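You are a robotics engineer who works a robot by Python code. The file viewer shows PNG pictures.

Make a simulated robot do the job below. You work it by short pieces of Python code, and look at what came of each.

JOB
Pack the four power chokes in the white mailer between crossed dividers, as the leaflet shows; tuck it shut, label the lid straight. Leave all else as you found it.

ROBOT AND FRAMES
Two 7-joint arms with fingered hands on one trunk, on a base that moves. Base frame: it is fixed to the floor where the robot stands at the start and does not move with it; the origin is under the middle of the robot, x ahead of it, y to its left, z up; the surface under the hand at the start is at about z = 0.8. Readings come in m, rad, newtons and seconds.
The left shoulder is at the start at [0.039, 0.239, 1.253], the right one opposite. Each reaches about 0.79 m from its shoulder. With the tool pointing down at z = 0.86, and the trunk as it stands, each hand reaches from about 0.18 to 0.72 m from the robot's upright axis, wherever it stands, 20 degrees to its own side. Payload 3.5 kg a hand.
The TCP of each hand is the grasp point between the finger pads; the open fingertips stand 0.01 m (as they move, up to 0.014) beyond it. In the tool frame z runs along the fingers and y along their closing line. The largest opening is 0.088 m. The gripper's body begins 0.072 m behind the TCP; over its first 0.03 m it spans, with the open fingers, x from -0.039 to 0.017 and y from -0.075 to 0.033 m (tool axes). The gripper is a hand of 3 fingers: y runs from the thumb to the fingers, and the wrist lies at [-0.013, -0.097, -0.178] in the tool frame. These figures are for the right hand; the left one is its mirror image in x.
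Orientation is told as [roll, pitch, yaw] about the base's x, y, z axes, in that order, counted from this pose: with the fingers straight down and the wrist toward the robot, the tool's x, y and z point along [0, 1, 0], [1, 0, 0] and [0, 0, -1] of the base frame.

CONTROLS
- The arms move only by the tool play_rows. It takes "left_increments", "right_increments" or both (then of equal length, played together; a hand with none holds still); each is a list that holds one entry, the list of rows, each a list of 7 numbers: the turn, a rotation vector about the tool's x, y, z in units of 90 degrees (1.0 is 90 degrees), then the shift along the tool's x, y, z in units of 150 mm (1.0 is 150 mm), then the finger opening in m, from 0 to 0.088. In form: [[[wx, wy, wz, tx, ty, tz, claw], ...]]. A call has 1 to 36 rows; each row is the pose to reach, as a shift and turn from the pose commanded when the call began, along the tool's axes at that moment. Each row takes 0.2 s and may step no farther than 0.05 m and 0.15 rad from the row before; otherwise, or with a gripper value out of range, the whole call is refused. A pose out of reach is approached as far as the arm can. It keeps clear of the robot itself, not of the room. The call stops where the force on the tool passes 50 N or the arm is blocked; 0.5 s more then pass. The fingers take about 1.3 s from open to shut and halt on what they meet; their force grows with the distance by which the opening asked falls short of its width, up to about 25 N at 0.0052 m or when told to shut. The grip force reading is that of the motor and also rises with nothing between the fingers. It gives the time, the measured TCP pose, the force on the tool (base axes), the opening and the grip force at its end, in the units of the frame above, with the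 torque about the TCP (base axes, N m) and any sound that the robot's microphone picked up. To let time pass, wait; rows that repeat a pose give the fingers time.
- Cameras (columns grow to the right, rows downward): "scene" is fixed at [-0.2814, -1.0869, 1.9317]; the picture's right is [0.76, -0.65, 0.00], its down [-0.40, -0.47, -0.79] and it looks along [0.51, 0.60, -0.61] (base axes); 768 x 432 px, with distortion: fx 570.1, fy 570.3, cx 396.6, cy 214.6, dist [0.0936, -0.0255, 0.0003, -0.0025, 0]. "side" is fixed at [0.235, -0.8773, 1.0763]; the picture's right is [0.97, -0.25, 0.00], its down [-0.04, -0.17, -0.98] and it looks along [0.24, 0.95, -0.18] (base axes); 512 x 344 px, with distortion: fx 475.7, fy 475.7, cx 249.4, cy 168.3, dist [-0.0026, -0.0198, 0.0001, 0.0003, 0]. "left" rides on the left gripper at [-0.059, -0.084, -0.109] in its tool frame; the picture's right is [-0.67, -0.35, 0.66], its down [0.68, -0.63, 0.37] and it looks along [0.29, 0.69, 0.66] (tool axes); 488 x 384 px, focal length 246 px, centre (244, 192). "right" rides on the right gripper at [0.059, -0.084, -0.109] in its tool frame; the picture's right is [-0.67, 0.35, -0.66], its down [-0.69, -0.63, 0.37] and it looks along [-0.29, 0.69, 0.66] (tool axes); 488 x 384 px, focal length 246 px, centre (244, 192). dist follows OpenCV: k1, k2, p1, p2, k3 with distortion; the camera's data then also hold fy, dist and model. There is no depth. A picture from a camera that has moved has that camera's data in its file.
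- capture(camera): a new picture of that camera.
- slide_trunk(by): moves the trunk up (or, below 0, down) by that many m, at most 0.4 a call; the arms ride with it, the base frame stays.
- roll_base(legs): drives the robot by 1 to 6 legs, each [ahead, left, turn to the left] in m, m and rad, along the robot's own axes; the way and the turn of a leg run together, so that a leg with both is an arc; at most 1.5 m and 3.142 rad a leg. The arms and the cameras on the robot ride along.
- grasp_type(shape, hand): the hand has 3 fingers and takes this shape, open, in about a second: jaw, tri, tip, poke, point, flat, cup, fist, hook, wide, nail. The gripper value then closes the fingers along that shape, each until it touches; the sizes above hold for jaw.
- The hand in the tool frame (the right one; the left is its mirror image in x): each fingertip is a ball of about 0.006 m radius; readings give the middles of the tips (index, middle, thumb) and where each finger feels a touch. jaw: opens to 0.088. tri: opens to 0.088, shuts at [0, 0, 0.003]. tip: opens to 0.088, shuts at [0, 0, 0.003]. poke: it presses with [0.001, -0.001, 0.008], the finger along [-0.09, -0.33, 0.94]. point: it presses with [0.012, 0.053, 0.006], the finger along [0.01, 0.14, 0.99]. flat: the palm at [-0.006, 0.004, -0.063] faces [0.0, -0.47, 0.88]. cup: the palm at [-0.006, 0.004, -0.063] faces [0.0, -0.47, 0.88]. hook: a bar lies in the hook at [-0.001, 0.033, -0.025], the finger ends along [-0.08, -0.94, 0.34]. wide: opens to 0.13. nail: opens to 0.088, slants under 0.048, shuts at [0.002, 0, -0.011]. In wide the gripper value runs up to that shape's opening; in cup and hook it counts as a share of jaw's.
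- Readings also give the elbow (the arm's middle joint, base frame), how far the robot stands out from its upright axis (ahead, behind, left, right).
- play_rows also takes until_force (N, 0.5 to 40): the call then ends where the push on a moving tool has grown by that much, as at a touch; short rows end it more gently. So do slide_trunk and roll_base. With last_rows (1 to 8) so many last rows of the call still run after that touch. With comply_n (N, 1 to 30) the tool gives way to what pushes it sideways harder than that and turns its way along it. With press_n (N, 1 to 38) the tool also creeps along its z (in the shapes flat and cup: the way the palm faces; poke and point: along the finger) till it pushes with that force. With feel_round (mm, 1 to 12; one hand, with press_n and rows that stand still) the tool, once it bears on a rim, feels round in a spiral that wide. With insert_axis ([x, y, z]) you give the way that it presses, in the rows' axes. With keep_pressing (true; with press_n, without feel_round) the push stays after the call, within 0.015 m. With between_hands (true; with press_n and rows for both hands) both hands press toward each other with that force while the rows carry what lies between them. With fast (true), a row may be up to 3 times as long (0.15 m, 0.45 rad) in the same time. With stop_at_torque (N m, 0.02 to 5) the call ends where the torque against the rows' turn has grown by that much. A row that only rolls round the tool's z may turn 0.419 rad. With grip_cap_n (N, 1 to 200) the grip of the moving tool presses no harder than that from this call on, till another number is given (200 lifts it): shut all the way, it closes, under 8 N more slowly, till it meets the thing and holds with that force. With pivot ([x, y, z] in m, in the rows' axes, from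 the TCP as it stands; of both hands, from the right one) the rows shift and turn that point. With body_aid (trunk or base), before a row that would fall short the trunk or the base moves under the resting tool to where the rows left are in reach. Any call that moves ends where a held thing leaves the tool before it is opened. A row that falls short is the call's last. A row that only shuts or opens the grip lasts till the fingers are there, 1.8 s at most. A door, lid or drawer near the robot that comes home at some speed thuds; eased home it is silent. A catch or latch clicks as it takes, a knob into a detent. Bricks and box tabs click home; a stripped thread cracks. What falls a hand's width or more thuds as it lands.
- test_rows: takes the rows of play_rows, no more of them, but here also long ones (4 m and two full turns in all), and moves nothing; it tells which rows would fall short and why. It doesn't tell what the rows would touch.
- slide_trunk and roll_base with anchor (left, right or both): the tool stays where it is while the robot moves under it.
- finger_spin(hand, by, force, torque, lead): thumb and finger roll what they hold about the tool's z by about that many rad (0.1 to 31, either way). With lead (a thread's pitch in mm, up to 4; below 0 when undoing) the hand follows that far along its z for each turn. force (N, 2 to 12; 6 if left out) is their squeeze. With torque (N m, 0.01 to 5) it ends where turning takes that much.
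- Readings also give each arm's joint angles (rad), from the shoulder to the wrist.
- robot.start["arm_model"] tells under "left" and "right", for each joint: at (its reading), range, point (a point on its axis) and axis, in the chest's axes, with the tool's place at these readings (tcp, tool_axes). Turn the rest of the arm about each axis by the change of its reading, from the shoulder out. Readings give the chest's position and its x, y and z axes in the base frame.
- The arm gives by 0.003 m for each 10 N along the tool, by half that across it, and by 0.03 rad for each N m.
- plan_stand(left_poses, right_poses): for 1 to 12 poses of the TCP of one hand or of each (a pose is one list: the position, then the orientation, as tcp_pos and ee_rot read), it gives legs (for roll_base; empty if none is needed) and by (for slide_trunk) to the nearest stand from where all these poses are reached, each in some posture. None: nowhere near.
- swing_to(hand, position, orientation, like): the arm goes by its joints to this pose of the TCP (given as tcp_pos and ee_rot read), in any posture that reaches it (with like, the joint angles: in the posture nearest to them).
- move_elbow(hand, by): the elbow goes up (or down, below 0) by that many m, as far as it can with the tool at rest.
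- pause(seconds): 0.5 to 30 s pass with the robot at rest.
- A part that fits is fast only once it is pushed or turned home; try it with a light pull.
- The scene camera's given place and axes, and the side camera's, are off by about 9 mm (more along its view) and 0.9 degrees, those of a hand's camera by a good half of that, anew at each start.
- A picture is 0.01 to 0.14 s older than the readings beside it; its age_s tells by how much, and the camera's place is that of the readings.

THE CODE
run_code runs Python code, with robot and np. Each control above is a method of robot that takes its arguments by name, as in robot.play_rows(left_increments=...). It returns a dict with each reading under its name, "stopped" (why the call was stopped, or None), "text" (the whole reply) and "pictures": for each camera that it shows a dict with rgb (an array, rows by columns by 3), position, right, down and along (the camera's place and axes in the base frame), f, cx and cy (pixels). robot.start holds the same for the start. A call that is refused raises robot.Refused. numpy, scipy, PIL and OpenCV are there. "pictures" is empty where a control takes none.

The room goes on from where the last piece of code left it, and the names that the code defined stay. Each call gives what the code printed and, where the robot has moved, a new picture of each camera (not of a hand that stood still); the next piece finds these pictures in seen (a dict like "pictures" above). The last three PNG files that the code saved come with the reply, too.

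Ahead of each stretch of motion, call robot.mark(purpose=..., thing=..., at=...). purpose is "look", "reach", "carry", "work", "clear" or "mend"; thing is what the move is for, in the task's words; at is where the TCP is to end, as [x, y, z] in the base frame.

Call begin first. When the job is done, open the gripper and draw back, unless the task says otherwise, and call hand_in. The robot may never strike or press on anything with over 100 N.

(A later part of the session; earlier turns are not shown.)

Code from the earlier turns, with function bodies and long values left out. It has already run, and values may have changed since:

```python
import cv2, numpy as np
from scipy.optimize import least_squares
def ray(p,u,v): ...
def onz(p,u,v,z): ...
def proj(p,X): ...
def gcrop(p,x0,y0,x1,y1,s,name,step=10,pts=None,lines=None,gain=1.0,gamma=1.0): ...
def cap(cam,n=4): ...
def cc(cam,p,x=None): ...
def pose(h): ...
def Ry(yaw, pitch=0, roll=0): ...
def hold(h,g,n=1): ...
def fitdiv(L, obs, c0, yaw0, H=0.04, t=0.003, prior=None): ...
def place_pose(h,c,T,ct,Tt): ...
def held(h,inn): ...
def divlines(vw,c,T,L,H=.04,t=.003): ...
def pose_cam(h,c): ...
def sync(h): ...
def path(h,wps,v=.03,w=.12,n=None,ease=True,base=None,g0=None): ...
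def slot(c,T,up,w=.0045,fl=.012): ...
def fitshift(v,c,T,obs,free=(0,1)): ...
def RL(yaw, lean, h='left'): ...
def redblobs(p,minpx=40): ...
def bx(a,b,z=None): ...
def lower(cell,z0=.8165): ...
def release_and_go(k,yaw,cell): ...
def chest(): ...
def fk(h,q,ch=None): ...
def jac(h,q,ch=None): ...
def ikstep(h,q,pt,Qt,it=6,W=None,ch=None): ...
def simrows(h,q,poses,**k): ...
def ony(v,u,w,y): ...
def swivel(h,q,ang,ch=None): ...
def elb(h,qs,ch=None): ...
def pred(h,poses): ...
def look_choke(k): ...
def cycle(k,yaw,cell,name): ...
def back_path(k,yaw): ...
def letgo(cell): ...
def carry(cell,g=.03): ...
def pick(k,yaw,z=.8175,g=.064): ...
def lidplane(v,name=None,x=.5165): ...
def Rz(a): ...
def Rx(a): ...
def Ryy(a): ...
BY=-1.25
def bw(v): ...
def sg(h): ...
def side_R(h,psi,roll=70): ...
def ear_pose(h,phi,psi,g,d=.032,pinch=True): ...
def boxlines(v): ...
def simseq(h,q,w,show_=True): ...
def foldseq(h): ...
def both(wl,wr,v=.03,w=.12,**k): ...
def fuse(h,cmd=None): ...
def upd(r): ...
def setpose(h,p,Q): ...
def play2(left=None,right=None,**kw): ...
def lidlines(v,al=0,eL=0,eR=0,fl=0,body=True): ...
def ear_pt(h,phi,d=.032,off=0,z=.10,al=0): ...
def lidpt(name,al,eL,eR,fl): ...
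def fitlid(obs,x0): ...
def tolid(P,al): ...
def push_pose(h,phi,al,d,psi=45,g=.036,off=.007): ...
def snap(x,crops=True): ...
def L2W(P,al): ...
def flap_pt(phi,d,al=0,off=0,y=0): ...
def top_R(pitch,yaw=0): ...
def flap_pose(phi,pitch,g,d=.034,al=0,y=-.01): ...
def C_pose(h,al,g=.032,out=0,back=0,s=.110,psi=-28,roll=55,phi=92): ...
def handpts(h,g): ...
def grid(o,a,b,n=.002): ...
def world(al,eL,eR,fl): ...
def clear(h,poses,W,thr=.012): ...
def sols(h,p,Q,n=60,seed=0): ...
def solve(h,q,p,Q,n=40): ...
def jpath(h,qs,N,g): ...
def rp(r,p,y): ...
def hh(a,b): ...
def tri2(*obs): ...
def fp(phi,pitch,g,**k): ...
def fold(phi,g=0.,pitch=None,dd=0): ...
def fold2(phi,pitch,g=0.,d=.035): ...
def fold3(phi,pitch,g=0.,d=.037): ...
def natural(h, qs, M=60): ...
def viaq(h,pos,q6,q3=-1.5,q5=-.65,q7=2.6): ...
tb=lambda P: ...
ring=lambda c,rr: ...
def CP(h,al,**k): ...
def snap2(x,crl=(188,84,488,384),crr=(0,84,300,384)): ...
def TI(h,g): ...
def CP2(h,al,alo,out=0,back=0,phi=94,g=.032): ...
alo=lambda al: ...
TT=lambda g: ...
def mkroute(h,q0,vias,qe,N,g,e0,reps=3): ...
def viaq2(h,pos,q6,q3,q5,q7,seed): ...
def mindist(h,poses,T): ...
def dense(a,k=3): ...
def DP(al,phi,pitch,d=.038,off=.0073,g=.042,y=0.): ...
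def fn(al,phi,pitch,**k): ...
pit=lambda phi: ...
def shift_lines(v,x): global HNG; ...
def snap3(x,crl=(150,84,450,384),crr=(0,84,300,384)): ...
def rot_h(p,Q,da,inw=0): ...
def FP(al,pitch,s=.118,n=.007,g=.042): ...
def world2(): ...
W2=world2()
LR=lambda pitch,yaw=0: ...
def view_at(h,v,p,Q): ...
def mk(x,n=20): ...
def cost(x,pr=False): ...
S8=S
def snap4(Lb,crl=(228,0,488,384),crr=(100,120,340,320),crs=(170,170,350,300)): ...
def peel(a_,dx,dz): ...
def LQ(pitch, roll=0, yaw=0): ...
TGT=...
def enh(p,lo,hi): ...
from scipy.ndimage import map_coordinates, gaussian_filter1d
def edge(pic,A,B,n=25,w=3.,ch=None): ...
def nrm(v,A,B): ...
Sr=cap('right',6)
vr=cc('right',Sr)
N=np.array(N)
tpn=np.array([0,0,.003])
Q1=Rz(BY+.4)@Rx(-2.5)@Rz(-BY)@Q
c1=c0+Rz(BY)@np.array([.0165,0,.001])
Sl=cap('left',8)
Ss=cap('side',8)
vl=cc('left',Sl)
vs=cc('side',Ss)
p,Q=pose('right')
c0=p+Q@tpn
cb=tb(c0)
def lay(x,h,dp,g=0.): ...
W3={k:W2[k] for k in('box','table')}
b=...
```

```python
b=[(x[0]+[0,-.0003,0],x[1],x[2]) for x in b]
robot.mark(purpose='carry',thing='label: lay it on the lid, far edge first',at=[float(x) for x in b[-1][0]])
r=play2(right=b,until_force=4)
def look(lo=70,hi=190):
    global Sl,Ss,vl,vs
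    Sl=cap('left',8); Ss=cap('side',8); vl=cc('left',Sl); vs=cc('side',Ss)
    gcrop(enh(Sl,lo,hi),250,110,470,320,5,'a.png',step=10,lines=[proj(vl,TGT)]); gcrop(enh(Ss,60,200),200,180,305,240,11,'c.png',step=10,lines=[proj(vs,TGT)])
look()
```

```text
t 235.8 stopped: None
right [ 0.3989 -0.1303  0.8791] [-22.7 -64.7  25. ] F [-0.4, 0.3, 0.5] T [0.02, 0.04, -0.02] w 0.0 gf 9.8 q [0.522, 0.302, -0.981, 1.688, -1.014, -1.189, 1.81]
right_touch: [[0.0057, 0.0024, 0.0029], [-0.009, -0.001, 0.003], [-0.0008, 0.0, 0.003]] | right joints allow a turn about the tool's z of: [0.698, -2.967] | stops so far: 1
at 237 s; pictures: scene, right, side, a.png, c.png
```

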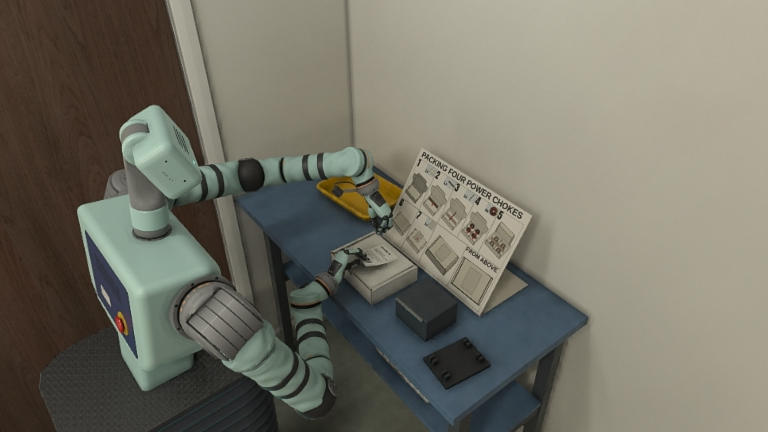

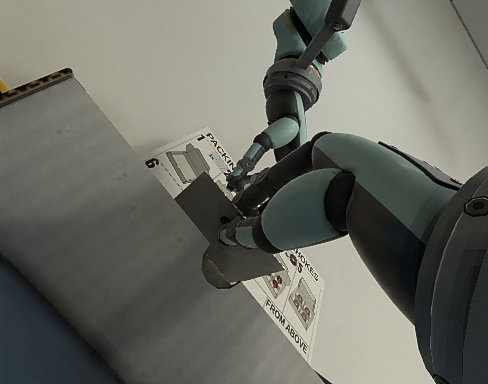

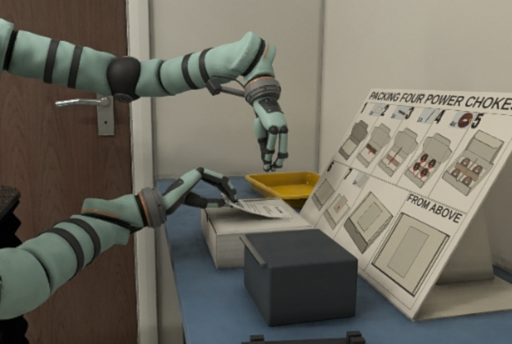

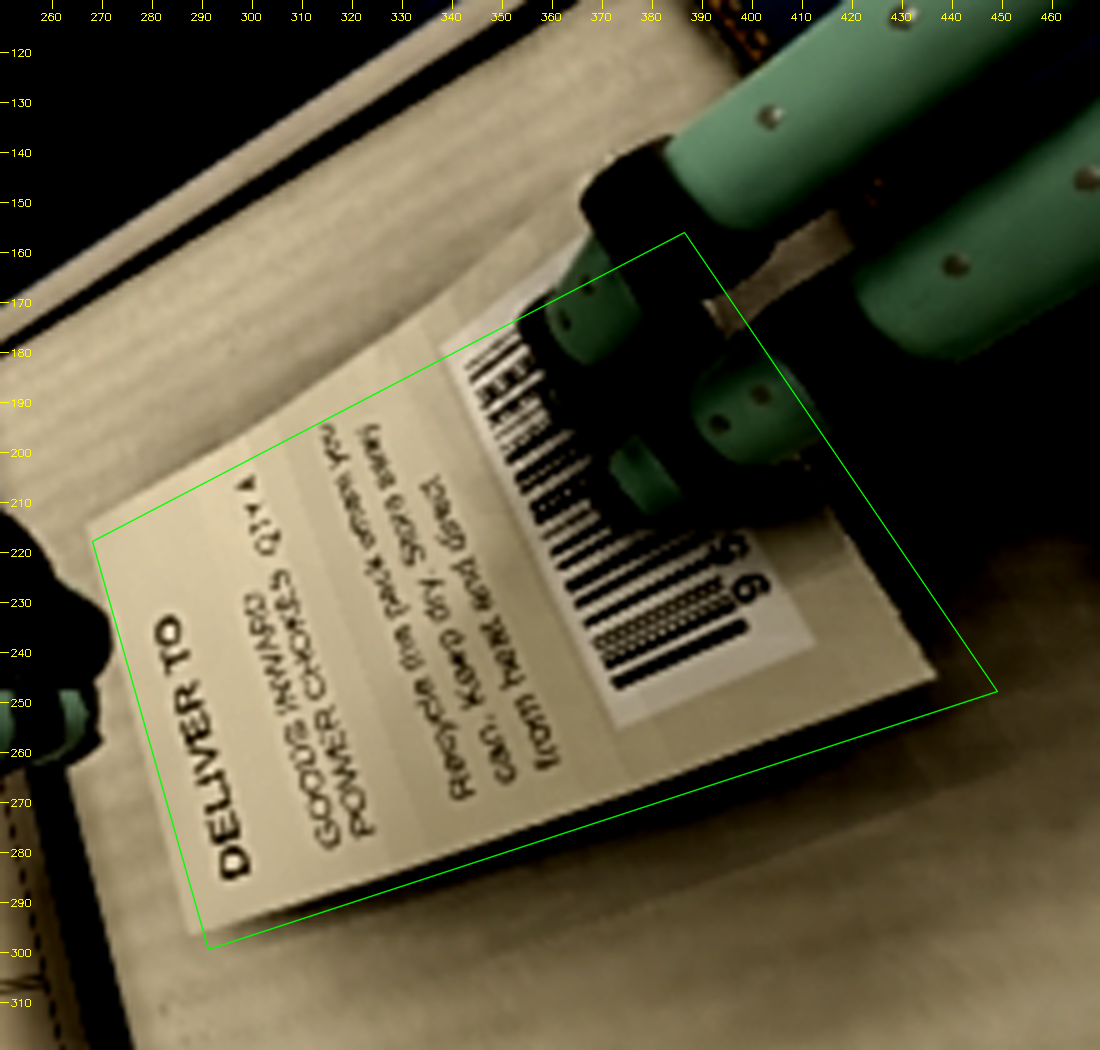

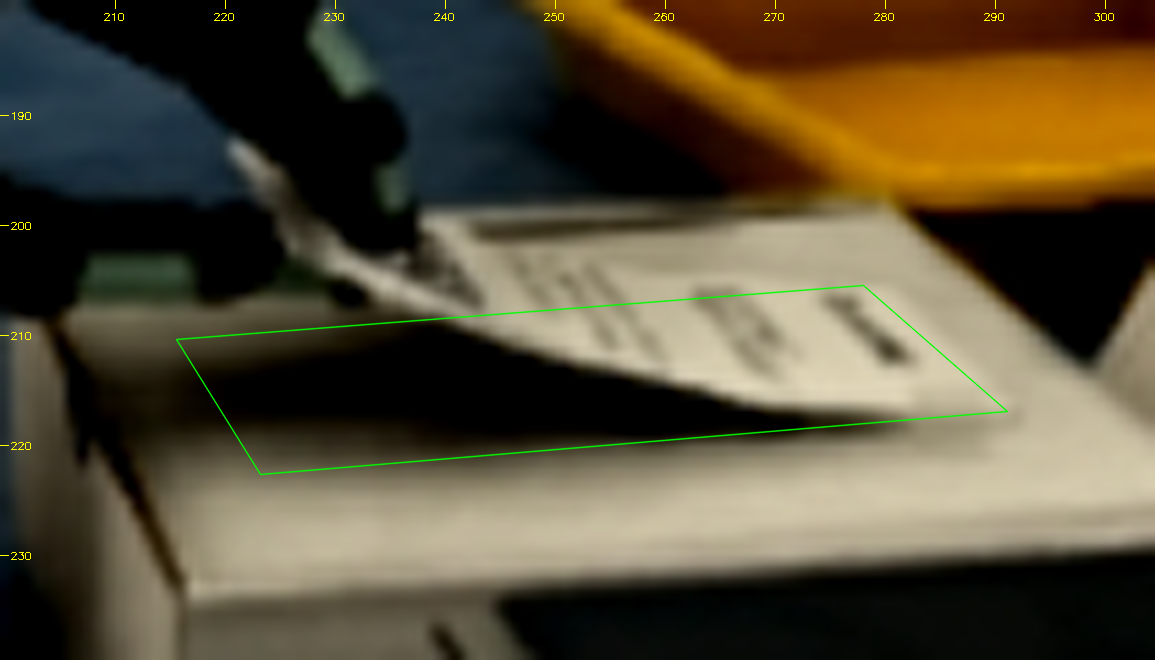

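```python
def rep(z=.8555):
    a_,b_,sd_,k=edge(Sl,(286,291),(274,245),w=2.5); A,B=tb(onz(vl,*a_,z)),tb(onz(vl,*b_,z)); print('far edge',a_.round(1),b_.round(1),A,B,'yaw',np.degrees(-np.arctan2((A-B)[0],(A-B)[1])).round(2),round(sd_,2),k)
rep()
print('farL',tb(onz(vl,287.3,296.5,.8555)),'farR',tb(onz(vl,266.3,214.5,.8555)))
N=[]
for nm,A,B in [('patch far',(339,182),(371,251)),('near',(436,243),(420,219)),('far',(286,291),(274,245))]:
    a_,b_,sd_,k=edge(Sl,A,B); print(nm,a_.round(1),b_.round(1),round(sd_,2),k); n=Rz(-BY)@nrm(vl,a_,b_); c=np.cross(n,[0,0,1.]); c*=np.sign(c[1]); print('   yaw if level',np.degrees(-np.arctan2(c[0],c[1])).round(2))
for z in(.026,.029,.032): print('nearL',tb(onz(vl,437,245.3,.855+z)))
P,res=tri2((vl,(437,245.3)),(vs,(220.7,192.5))); print(tb(P),res); p,Q=pose('right'); print('pinch',tb(p+Q@tpn))
```

```text
far edge [286. 291.] [274.3 244.9] [-0.0174  0.0302  0.0005] [-0.0186 -0.0107  0.0005] yaw -1.68 0.05 25
farL [-0.0172  0.0346  0.0005] farR [-0.0192 -0.0428  0.0005]
patch far [341.  181.1] [373.2 250. ] 0.07 23
   yaw if level -1.8
near [435.9 243.1] [420.8 218.5] 0.11 24
   yaw if level -1.93
far [286. 291.] [274.3 244.9] 0.05 25
   yaw if level -1.67
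nearL [-0.1291  0.0386  0.026 ]
nearL [-0.129   0.0391  0.029 ]
nearL [-0.1289  0.0396  0.032 ]
[-0.1287  0.0392  0.0292] [-0.5  0.2 -2.1  0. ]
pinch [-0.1158 -0.0011  0.023 ]
at 237 s; pictures: none, as the robot has not moved
```

```python
p,Q=pose('right'); cv=bw([-.098,0,0])
def adj(t): 
    Rr=Rz(2.0*t); return cv+Rr@(p-cv)+np.array([-.0017,0,0])*t,Rr@Q,0.
b=[adj(t) for t in(.2,.55,.85,1)]
robot.mark(purpose='carry',thing='label: set it straight on the lid',at=[float(x) for x in b[-1][0]])
r=play2(right=b); look()
```

```text
t 238.5 stopped: None
right [ 0.3988 -0.1319  0.8786] [-22.6 -64.6  26.5] F [0.0, -0.5, -0.2] T [-0.01, -0.01, -0.02] w 0.0 gf 10.4 q [0.522, 0.33, -0.988, 1.705, -1.012, -1.161, 1.815]
right_touch: [[0.0045, 0.0018, 0.0029], [-0.0093, -0.001, 0.0037], [-0.0012, -0.0006, 0.0036]] | right joints allow a turn about the tool's z of: [0.873, -2.793] | stops so far: 1
at 240 s; pictures: scene, side, a.png, c.png
```

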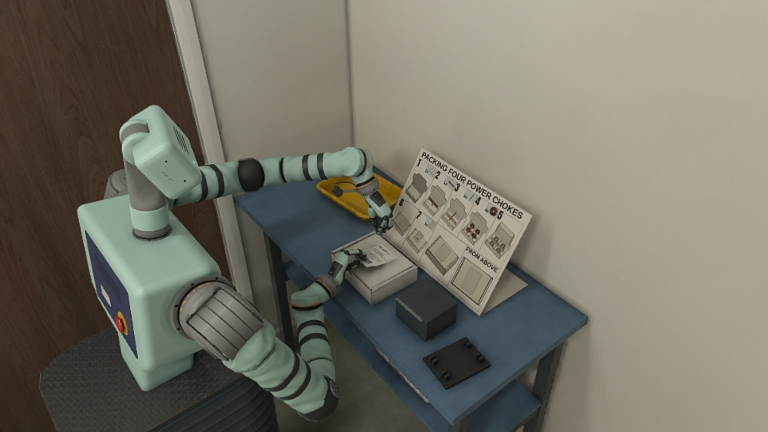

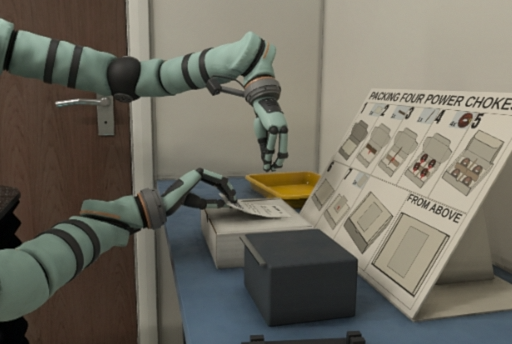

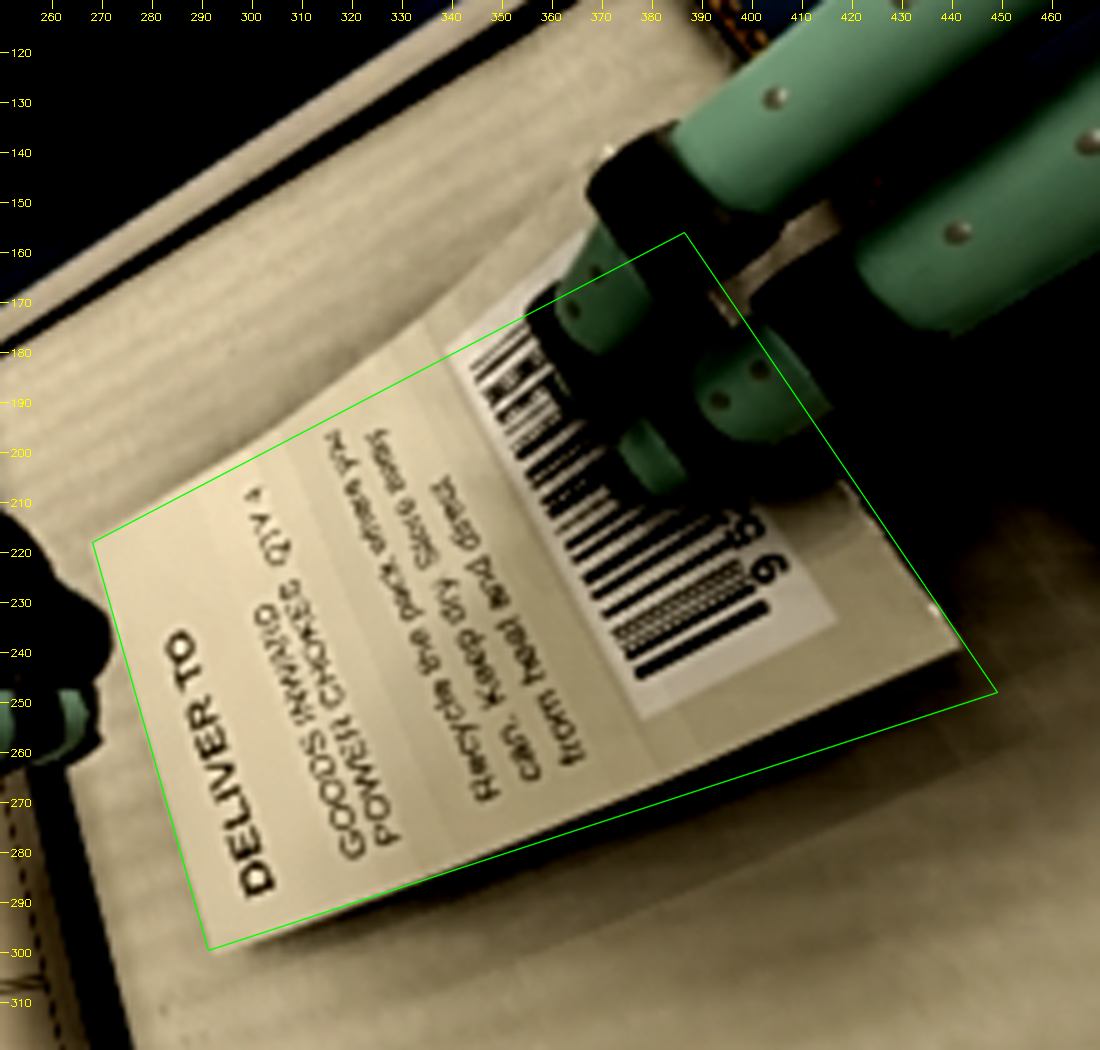

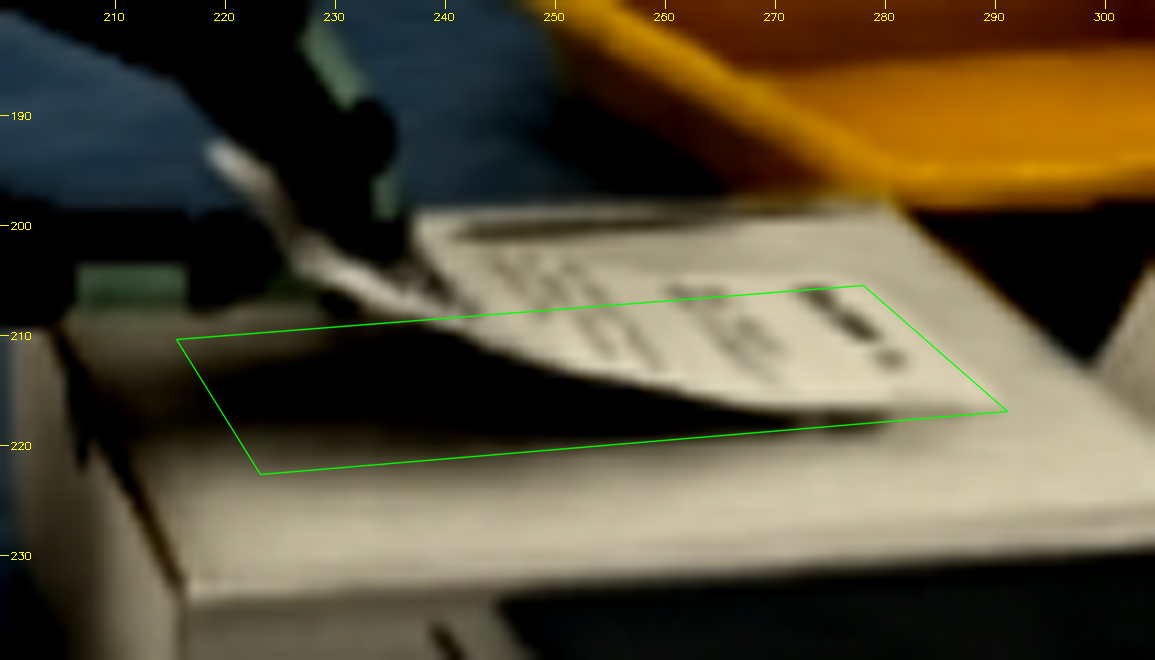

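```python
for nm,A,B in [('patch far',(343,182),(376,249)),('far',(290,294),(277,249))]:
    a_,b_,sd_,k=edge(Sl,A,B); n=Rz(-BY)@nrm(vl,a_,b_); c=np.cross(n,[0,0,1.]); c*=np.sign(c[1]); print(nm,'yaw',np.degrees(-np.arctan2(c[0],c[1])).round(2),tb(onz(vl,*a_,.8555)))
QP=Ry(-75,3); tl=np.array([.002,0,.003])
def LP(x,y,h,Q=None):
    Q=QP if Q is None else Q; return bw([x,y,h+.0065])-Q@tl,Q,0.
a=path('left',[LP(-.037,-.0005,.025)[:2]+(0.,),LP(-.037,-.0005,.005)[:2]+(0.,.008)],v=.018)
hh(a,hold('right',0.,len(a))); pred('left',a)
robot.mark(purpose='work',thing='label: press its far end onto the lid',at=[float(x) for x in LP(-.037,-.0005,0)[0]])
r=play2(left=a)
a=[LP(-.037,-.0005,z) for z in np.arange(.004,-.0045,-.001)]
r=play2(left=a,until_force=4)
p,Q=pose('left'); print(tb(p+Q@tl))
Sl=cap('left',6); Ss=cap('side',6); vl=cc('left',Sl); vs=cc('side',Ss)
gcrop(Sl,188,0,488,384,3,'a.png',step=20,lines=[proj(vl,TGT)]); gcrop(enh(Ss,40,200),200,170,305,240,11,'c.png',step=10,lines=[proj(vs,TGT)])
```

```text
patch far yaw 0.84 [-0.0973 -0.0349  0.0005]
far yaw 0.98 [-0.0205  0.0334  0.0005]
hand-hand (np.float64(0.056), 'index', 'middle')
pred elbow y 0.113 0.135 z min 1.053 end [0.2294 0.1135 1.0534] margin [1.6  0.71 1.75 0.82 1.04 1.37 2.68]
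t 242.4 stopped: None
left [ 0.4788 -0.1319  0.8721] [ -0.1   3.  -75. ] F [-0.5, 0.0, 0.6] T [-0.02, 0.02, -0.02] w 0.0 gf 9.5 q [1.309, 0.314, -0.808, 0.883, 1.756, -1.37, -0.309]
right_touch: [[0.0049, 0.0025, 0.0032], [-0.0101, -0.0002, 0.0027], [-0.001, -0.0006, 0.003]] | left joints allow a turn about the tool's z of: [0.349, -2.269] | stops so far: 1
t 244.4 stopped: stopped in row 7 (left hand): the force on the tool changed by as much as was asked; the commanded pose now lies on the row's line, as far along as the tool got
left [ 0.4789 -0.1354  0.8653] [ -0.1   3.  -75. ] F [-0.1, -1.0, -0.3] T [0.02, 0.02, -0.01] w 0.0 gf 10.5 q [1.306, 0.302, -0.808, 0.864, 1.749, -1.358, -0.325]
right_touch: [[0.0055, 0.0023, 0.0028], [-0.0092, -0.0013, 0.003], [-0.0007, 0.0003, 0.0027]] | left joints allow a turn about the tool's z of: [0.175, -2.269] | stops so far: 1 | stopped in row 7 (left hand): the force on the tool changed by as much as was asked; the commanded pose now lies on the row's line, as far along as the tool got
[-0.0368 -0.0026  0.0075]
at 246 s; pictures: scene, left, side, a.png, c.png
```

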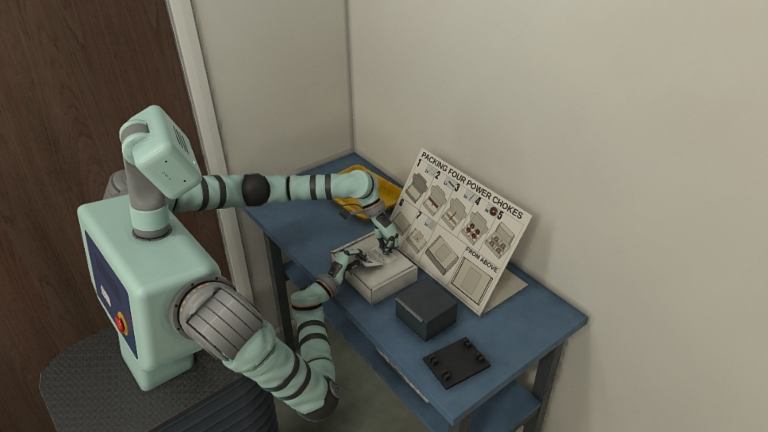

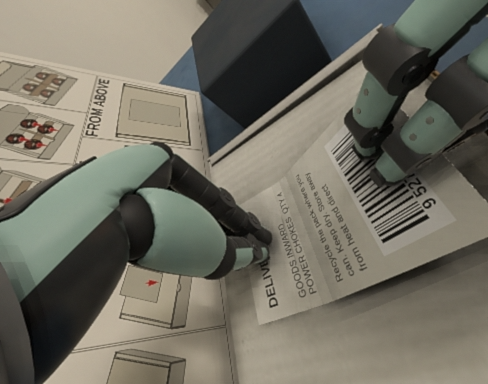

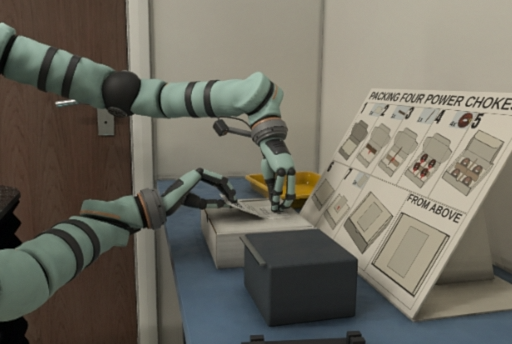

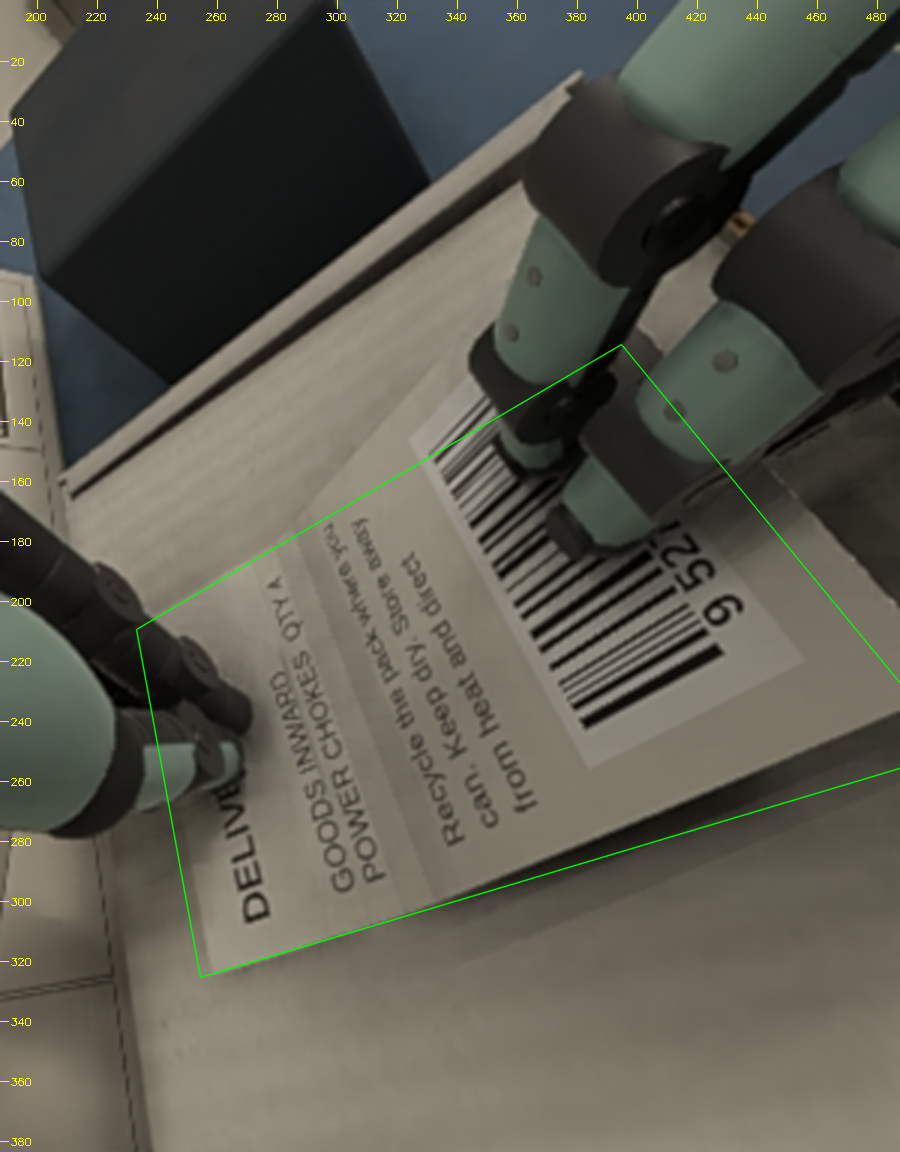

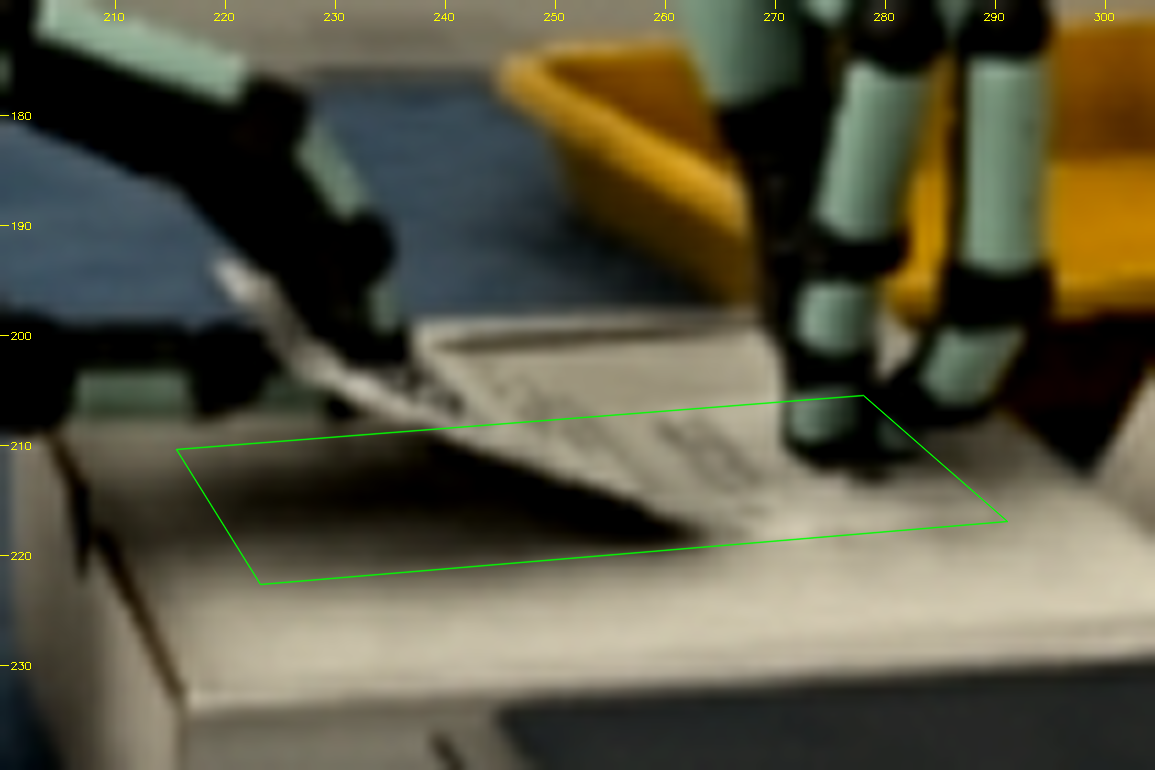

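```python
p,Q=pose('right'); pl,Ql=pose('left'); u=Rz(BY)@np.array([-1,0,0.])
gO=.012
b=[(p,Q,0.),(p,Q,0.),(p+[0,0,.0015],Q,gO),(p+[0,0,.003],Q,gO),(p+u*.002+[0,0,.0045],Q,gO)]+[(p+u*d+[0,0,.0045+.12*d],Q,gO) for d in(.007,.014,.022,.031,.039,.045,.048)]
clear('right',b,W3,thr=.012)
a=[(pl+[0,0,-z],Ql,0.) for z in(.001,.0018)]
robot.mark(purpose='clear',thing='label: let go of its near end',at=[float(x) for x in b[-1][0]])
r=play2(left=a,right=b,until_force=9); print([l for l in r['text'].split('\n') if 'mean' in l])
Sl=cap('left',6); Ss=cap('side',6); vl=cc('left',Sl); vs=cc('side',Ss)
gcrop(Sl,188,0,488,384,3,'a.png',step=20,lines=[proj(vl,TGT)]); gcrop(enh(Ss,40,200),190,170,305,240,10,'c.png',step=10,lines=[proj(vs,TGT)])
```

```text
right {('thumb', 'box'): (0.0049, 2)}
t 249.0 stopped: None
left [ 0.4791 -0.1349  0.8653] [ -0.1   3.  -75. ] F [-0.1, -0.9, 3.3] T [0.04, -0.02, 0.04] w 0.0 gf 10.4 q [1.306, 0.3, -0.808, 0.859, 1.747, -1.356, -0.33]
right [ 0.3504 -0.1306  0.8893] [-22.6 -64.6  26.5] F [0.0, 0.4, -0.1] T [-0.02, -0.01, 0.01] w 0.0125 gf 0.1 q [0.421, 0.34, -1.021, 1.864, -1.026, -1.21, 1.726]
right_touch: [-, -, [-0.0021, -0.0061, 0.0028]] | left joints allow a turn about the tool's z of: [0.175, -2.269] | right joints allow a turn about the tool's z of: [0.873, -3.491] | stops so far: 1
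[]
at 249 s; pictures: scene, right, side, a.png, c.png
```

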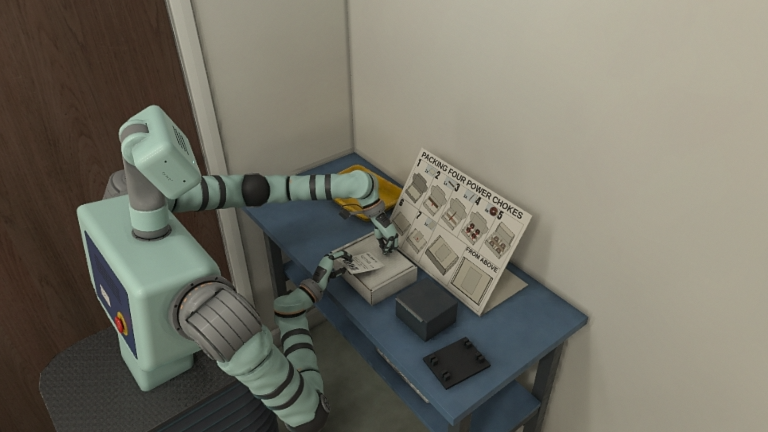

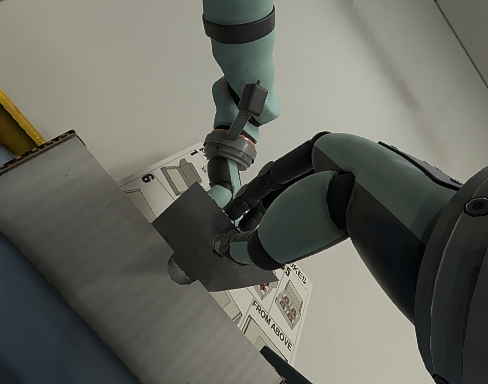

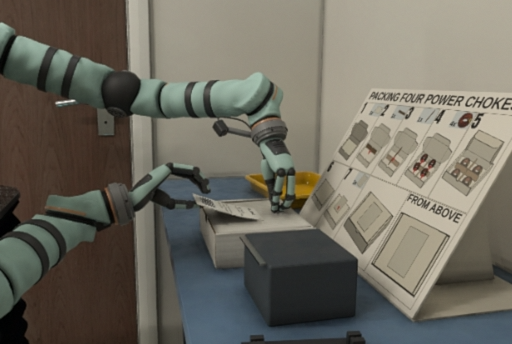

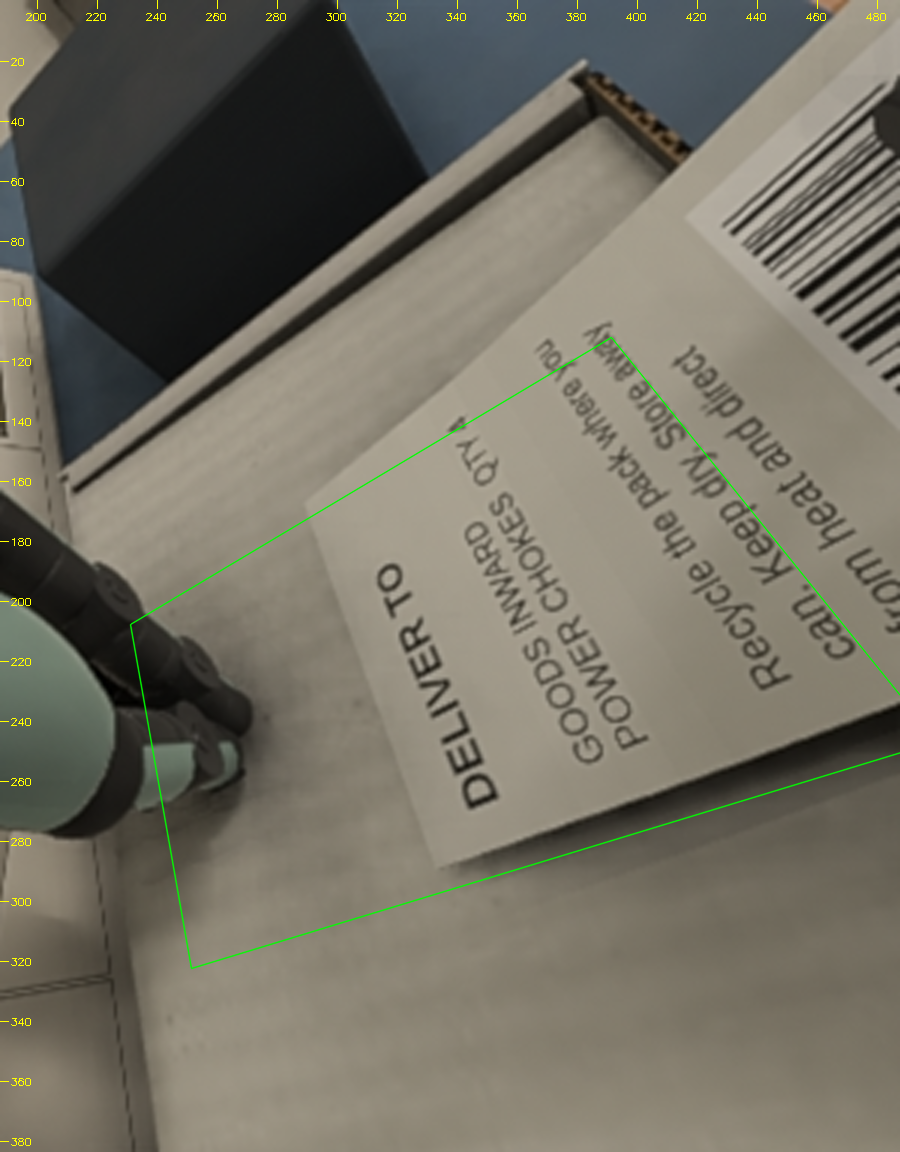

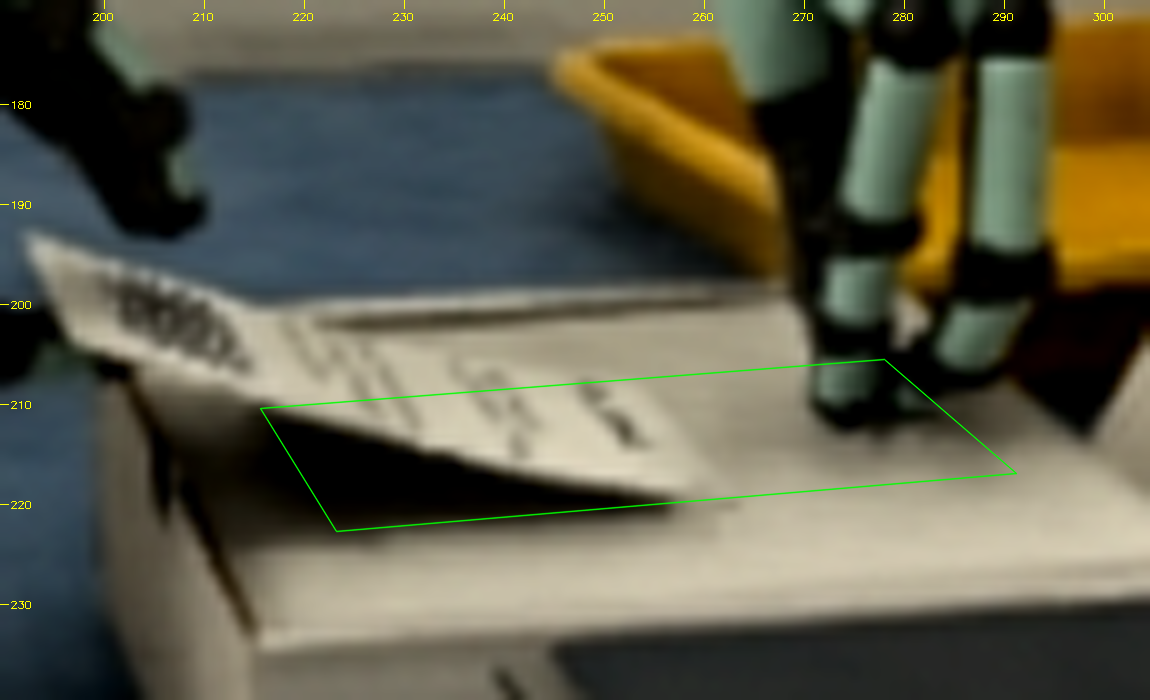

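```python
Sr=cap('right',8); Sc=cap('scene',8); Sl=cap('left',8); Ss=cap('side',8); vl=cc('left',Sl); vs=cc('side',Ss); vr=cc('right',Sr)
gcrop(Sr,140,165,300,305,7,'b.png',step=10,gamma=.6); gcrop(Ss,170,175,270,235,11,'c.png',step=10,gamma=.8); gcrop(Sc,325,230,425,305,11,'a.png',step=10,gamma=.8)
print('now FR',tb(onz(vl,383,20.3,.855)),'BR',tb(onz(vl,208.5,159.5,.855)))
v0=cc('side',S8['side']); A=S8['side']['rgb'].astype(np.float32).mean(2); B=Ss['rgb'].astype(np.float32).mean(2)
def shift(A,B,x0,y0,x1,y1):
    f=lambda d:(map_coordinates(B,np.mgrid[y0:y1,x0:x1]+np.array([d[1],d[0]])[:,None,None],order=3)*d[2]+d[3]-A[y0:y1,x0:x1]).ravel()
    return least_squares(f,[0,0,1,0]).x[:2].round(2)
print('side: back edge',shift(A,B,298,215,316,228),'tray',shift(A,B,300,168,322,180),'disp',shift(A,B,340,300,362,325))
A=S8['side']['rgb']; print(r['text'][-700:])
```

```text
now FR [-0.1606 -0.0995  0.    ] BR [-0.0039 -0.0986  0.    ]
side: back edge [-0.04  0.03] tray [-0.01  0.08] disp [ 0.   -0.02]
finger_force: 0.1
right_shape: jaw
right_fingertips: [[0.005, 0.0116, 0.0026], [-0.0095, 0.0119, 0.0034], [-0.0009, -0.013, 0.0033]]
right_touch: [-, -, [-0.0021, -0.0061, 0.0028]]
right_joint angles: [0.421, 0.34, -1.021, 1.864, -1.026, -1.21, 1.726]
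right_elbow: [0.0291, -0.43, 0.866]
left joints allow a turn about the tool's z of: [0.175, -2.269]
right joints allow a turn about the tool's z of: [0.873, -3.491]
trunk travel left (down, up): [-0.226, 0.229]
robot x, y, heading: [-0.133, -0.1244, -0.003]
stands out: [0.653, 0.234, 0.312, 0.372]
chest position: [-0.1146, -0.1206, 1.1492]
chest axes: [[0.9899, 0.0001, -0.1415], [-0.0001, 1.0, 0.0002], [0.1415, -0.0002, 0.9899]]
stops so far: 1
at 249 s; pictures: b.png, c.png, a.png
```

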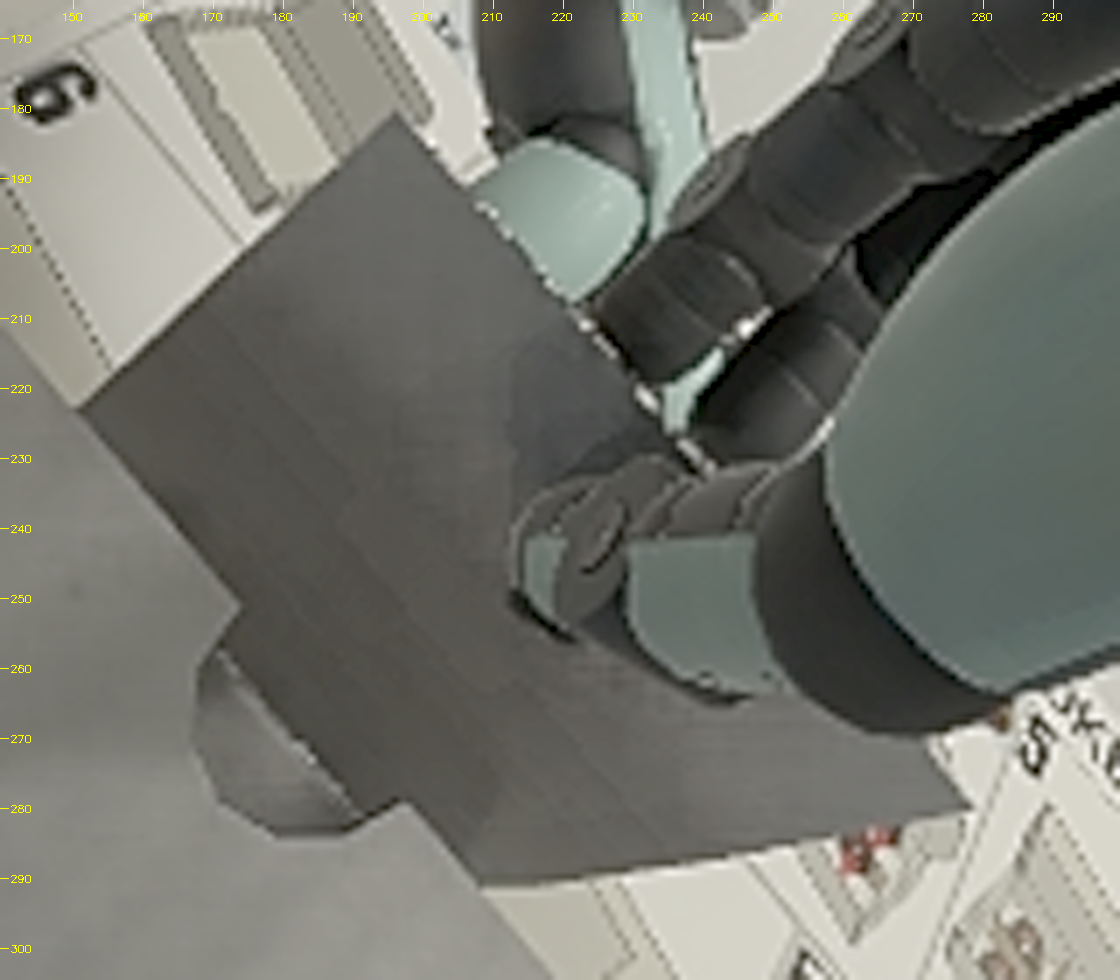

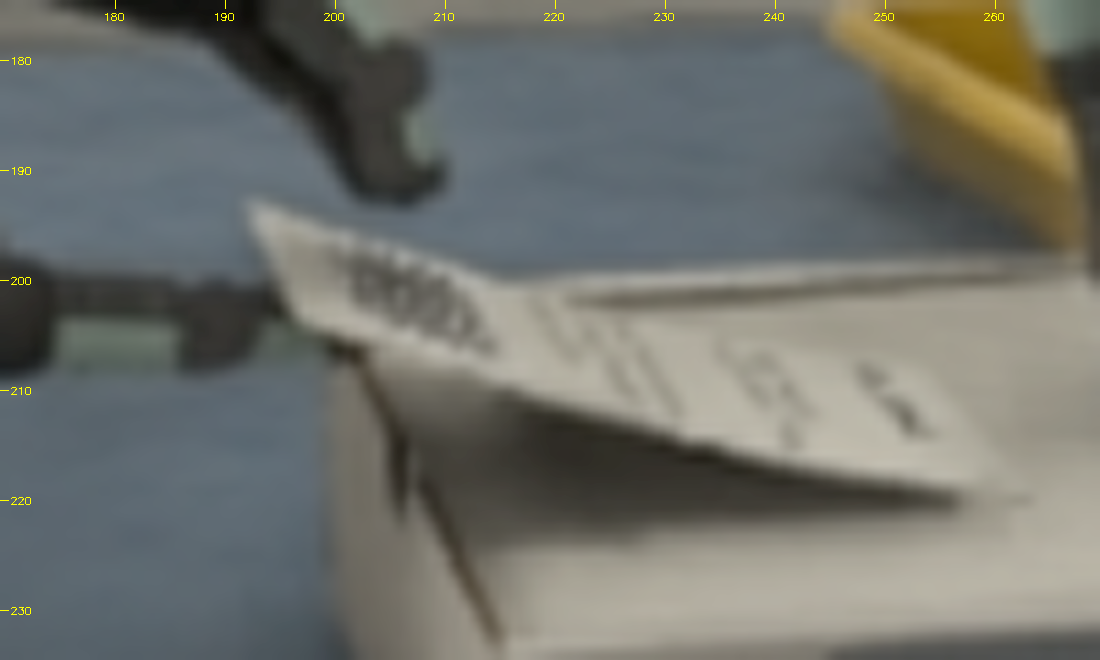

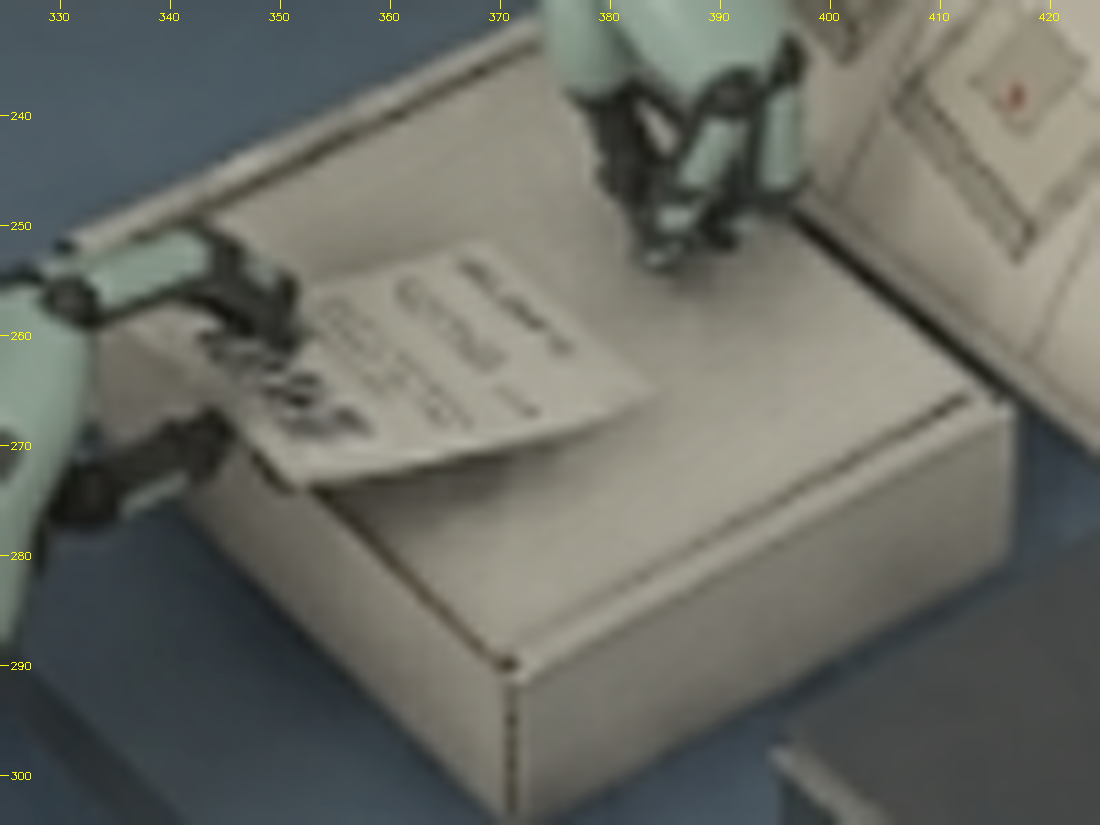

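```python
for nm,A,B in [('front-right vertical',(216,238),(217,262)),('front-left vertical',(200.5,210),(202,228)),('back edge',(300,214.5),(310,223)),('back edge L',(283,200),(288,204)),('right bottom',(222,267.5),(240,266.5)),('right top',(222,233),(238,232))]:
    print(nm,[np.round(edge(P_,A,B,n=12)[:2],2).tolist() for P_ in(S8['side'],Ss)])
gcrop(np.vstack([S8['side']['rgb'][190:275,190:330],Ss['rgb'][190:275,190:330]]),0,0,140,170,7,'a.png',step=10)
```

```text
front-right vertical [[[215.29, 238.03], [215.44, 262.06]], [[214.43, 238.07], [214.54, 262.1]]]
front-left vertical [[[201.89, 209.88], [201.38, 228.05]], [[199.78, 210.06], [200.4, 228.13]]]
back edge [[[299.54, 215.04], [309.7, 223.35]], [[299.08, 215.58], [309.57, 223.51]]]
back edge L [[[282.89, 200.14], [287.81, 204.24]], [[282.75, 200.31], [289.97, 201.54]]]
right bottom [[[221.98, 267.07], [239.96, 265.76]], [[222.0, 267.43], [239.98, 266.12]]]
right top [[[222.05, 233.73], [238.03, 232.53]], [[222.05, 233.87], [238.04, 232.71]]]
at 249 s; pictures: a.png
```

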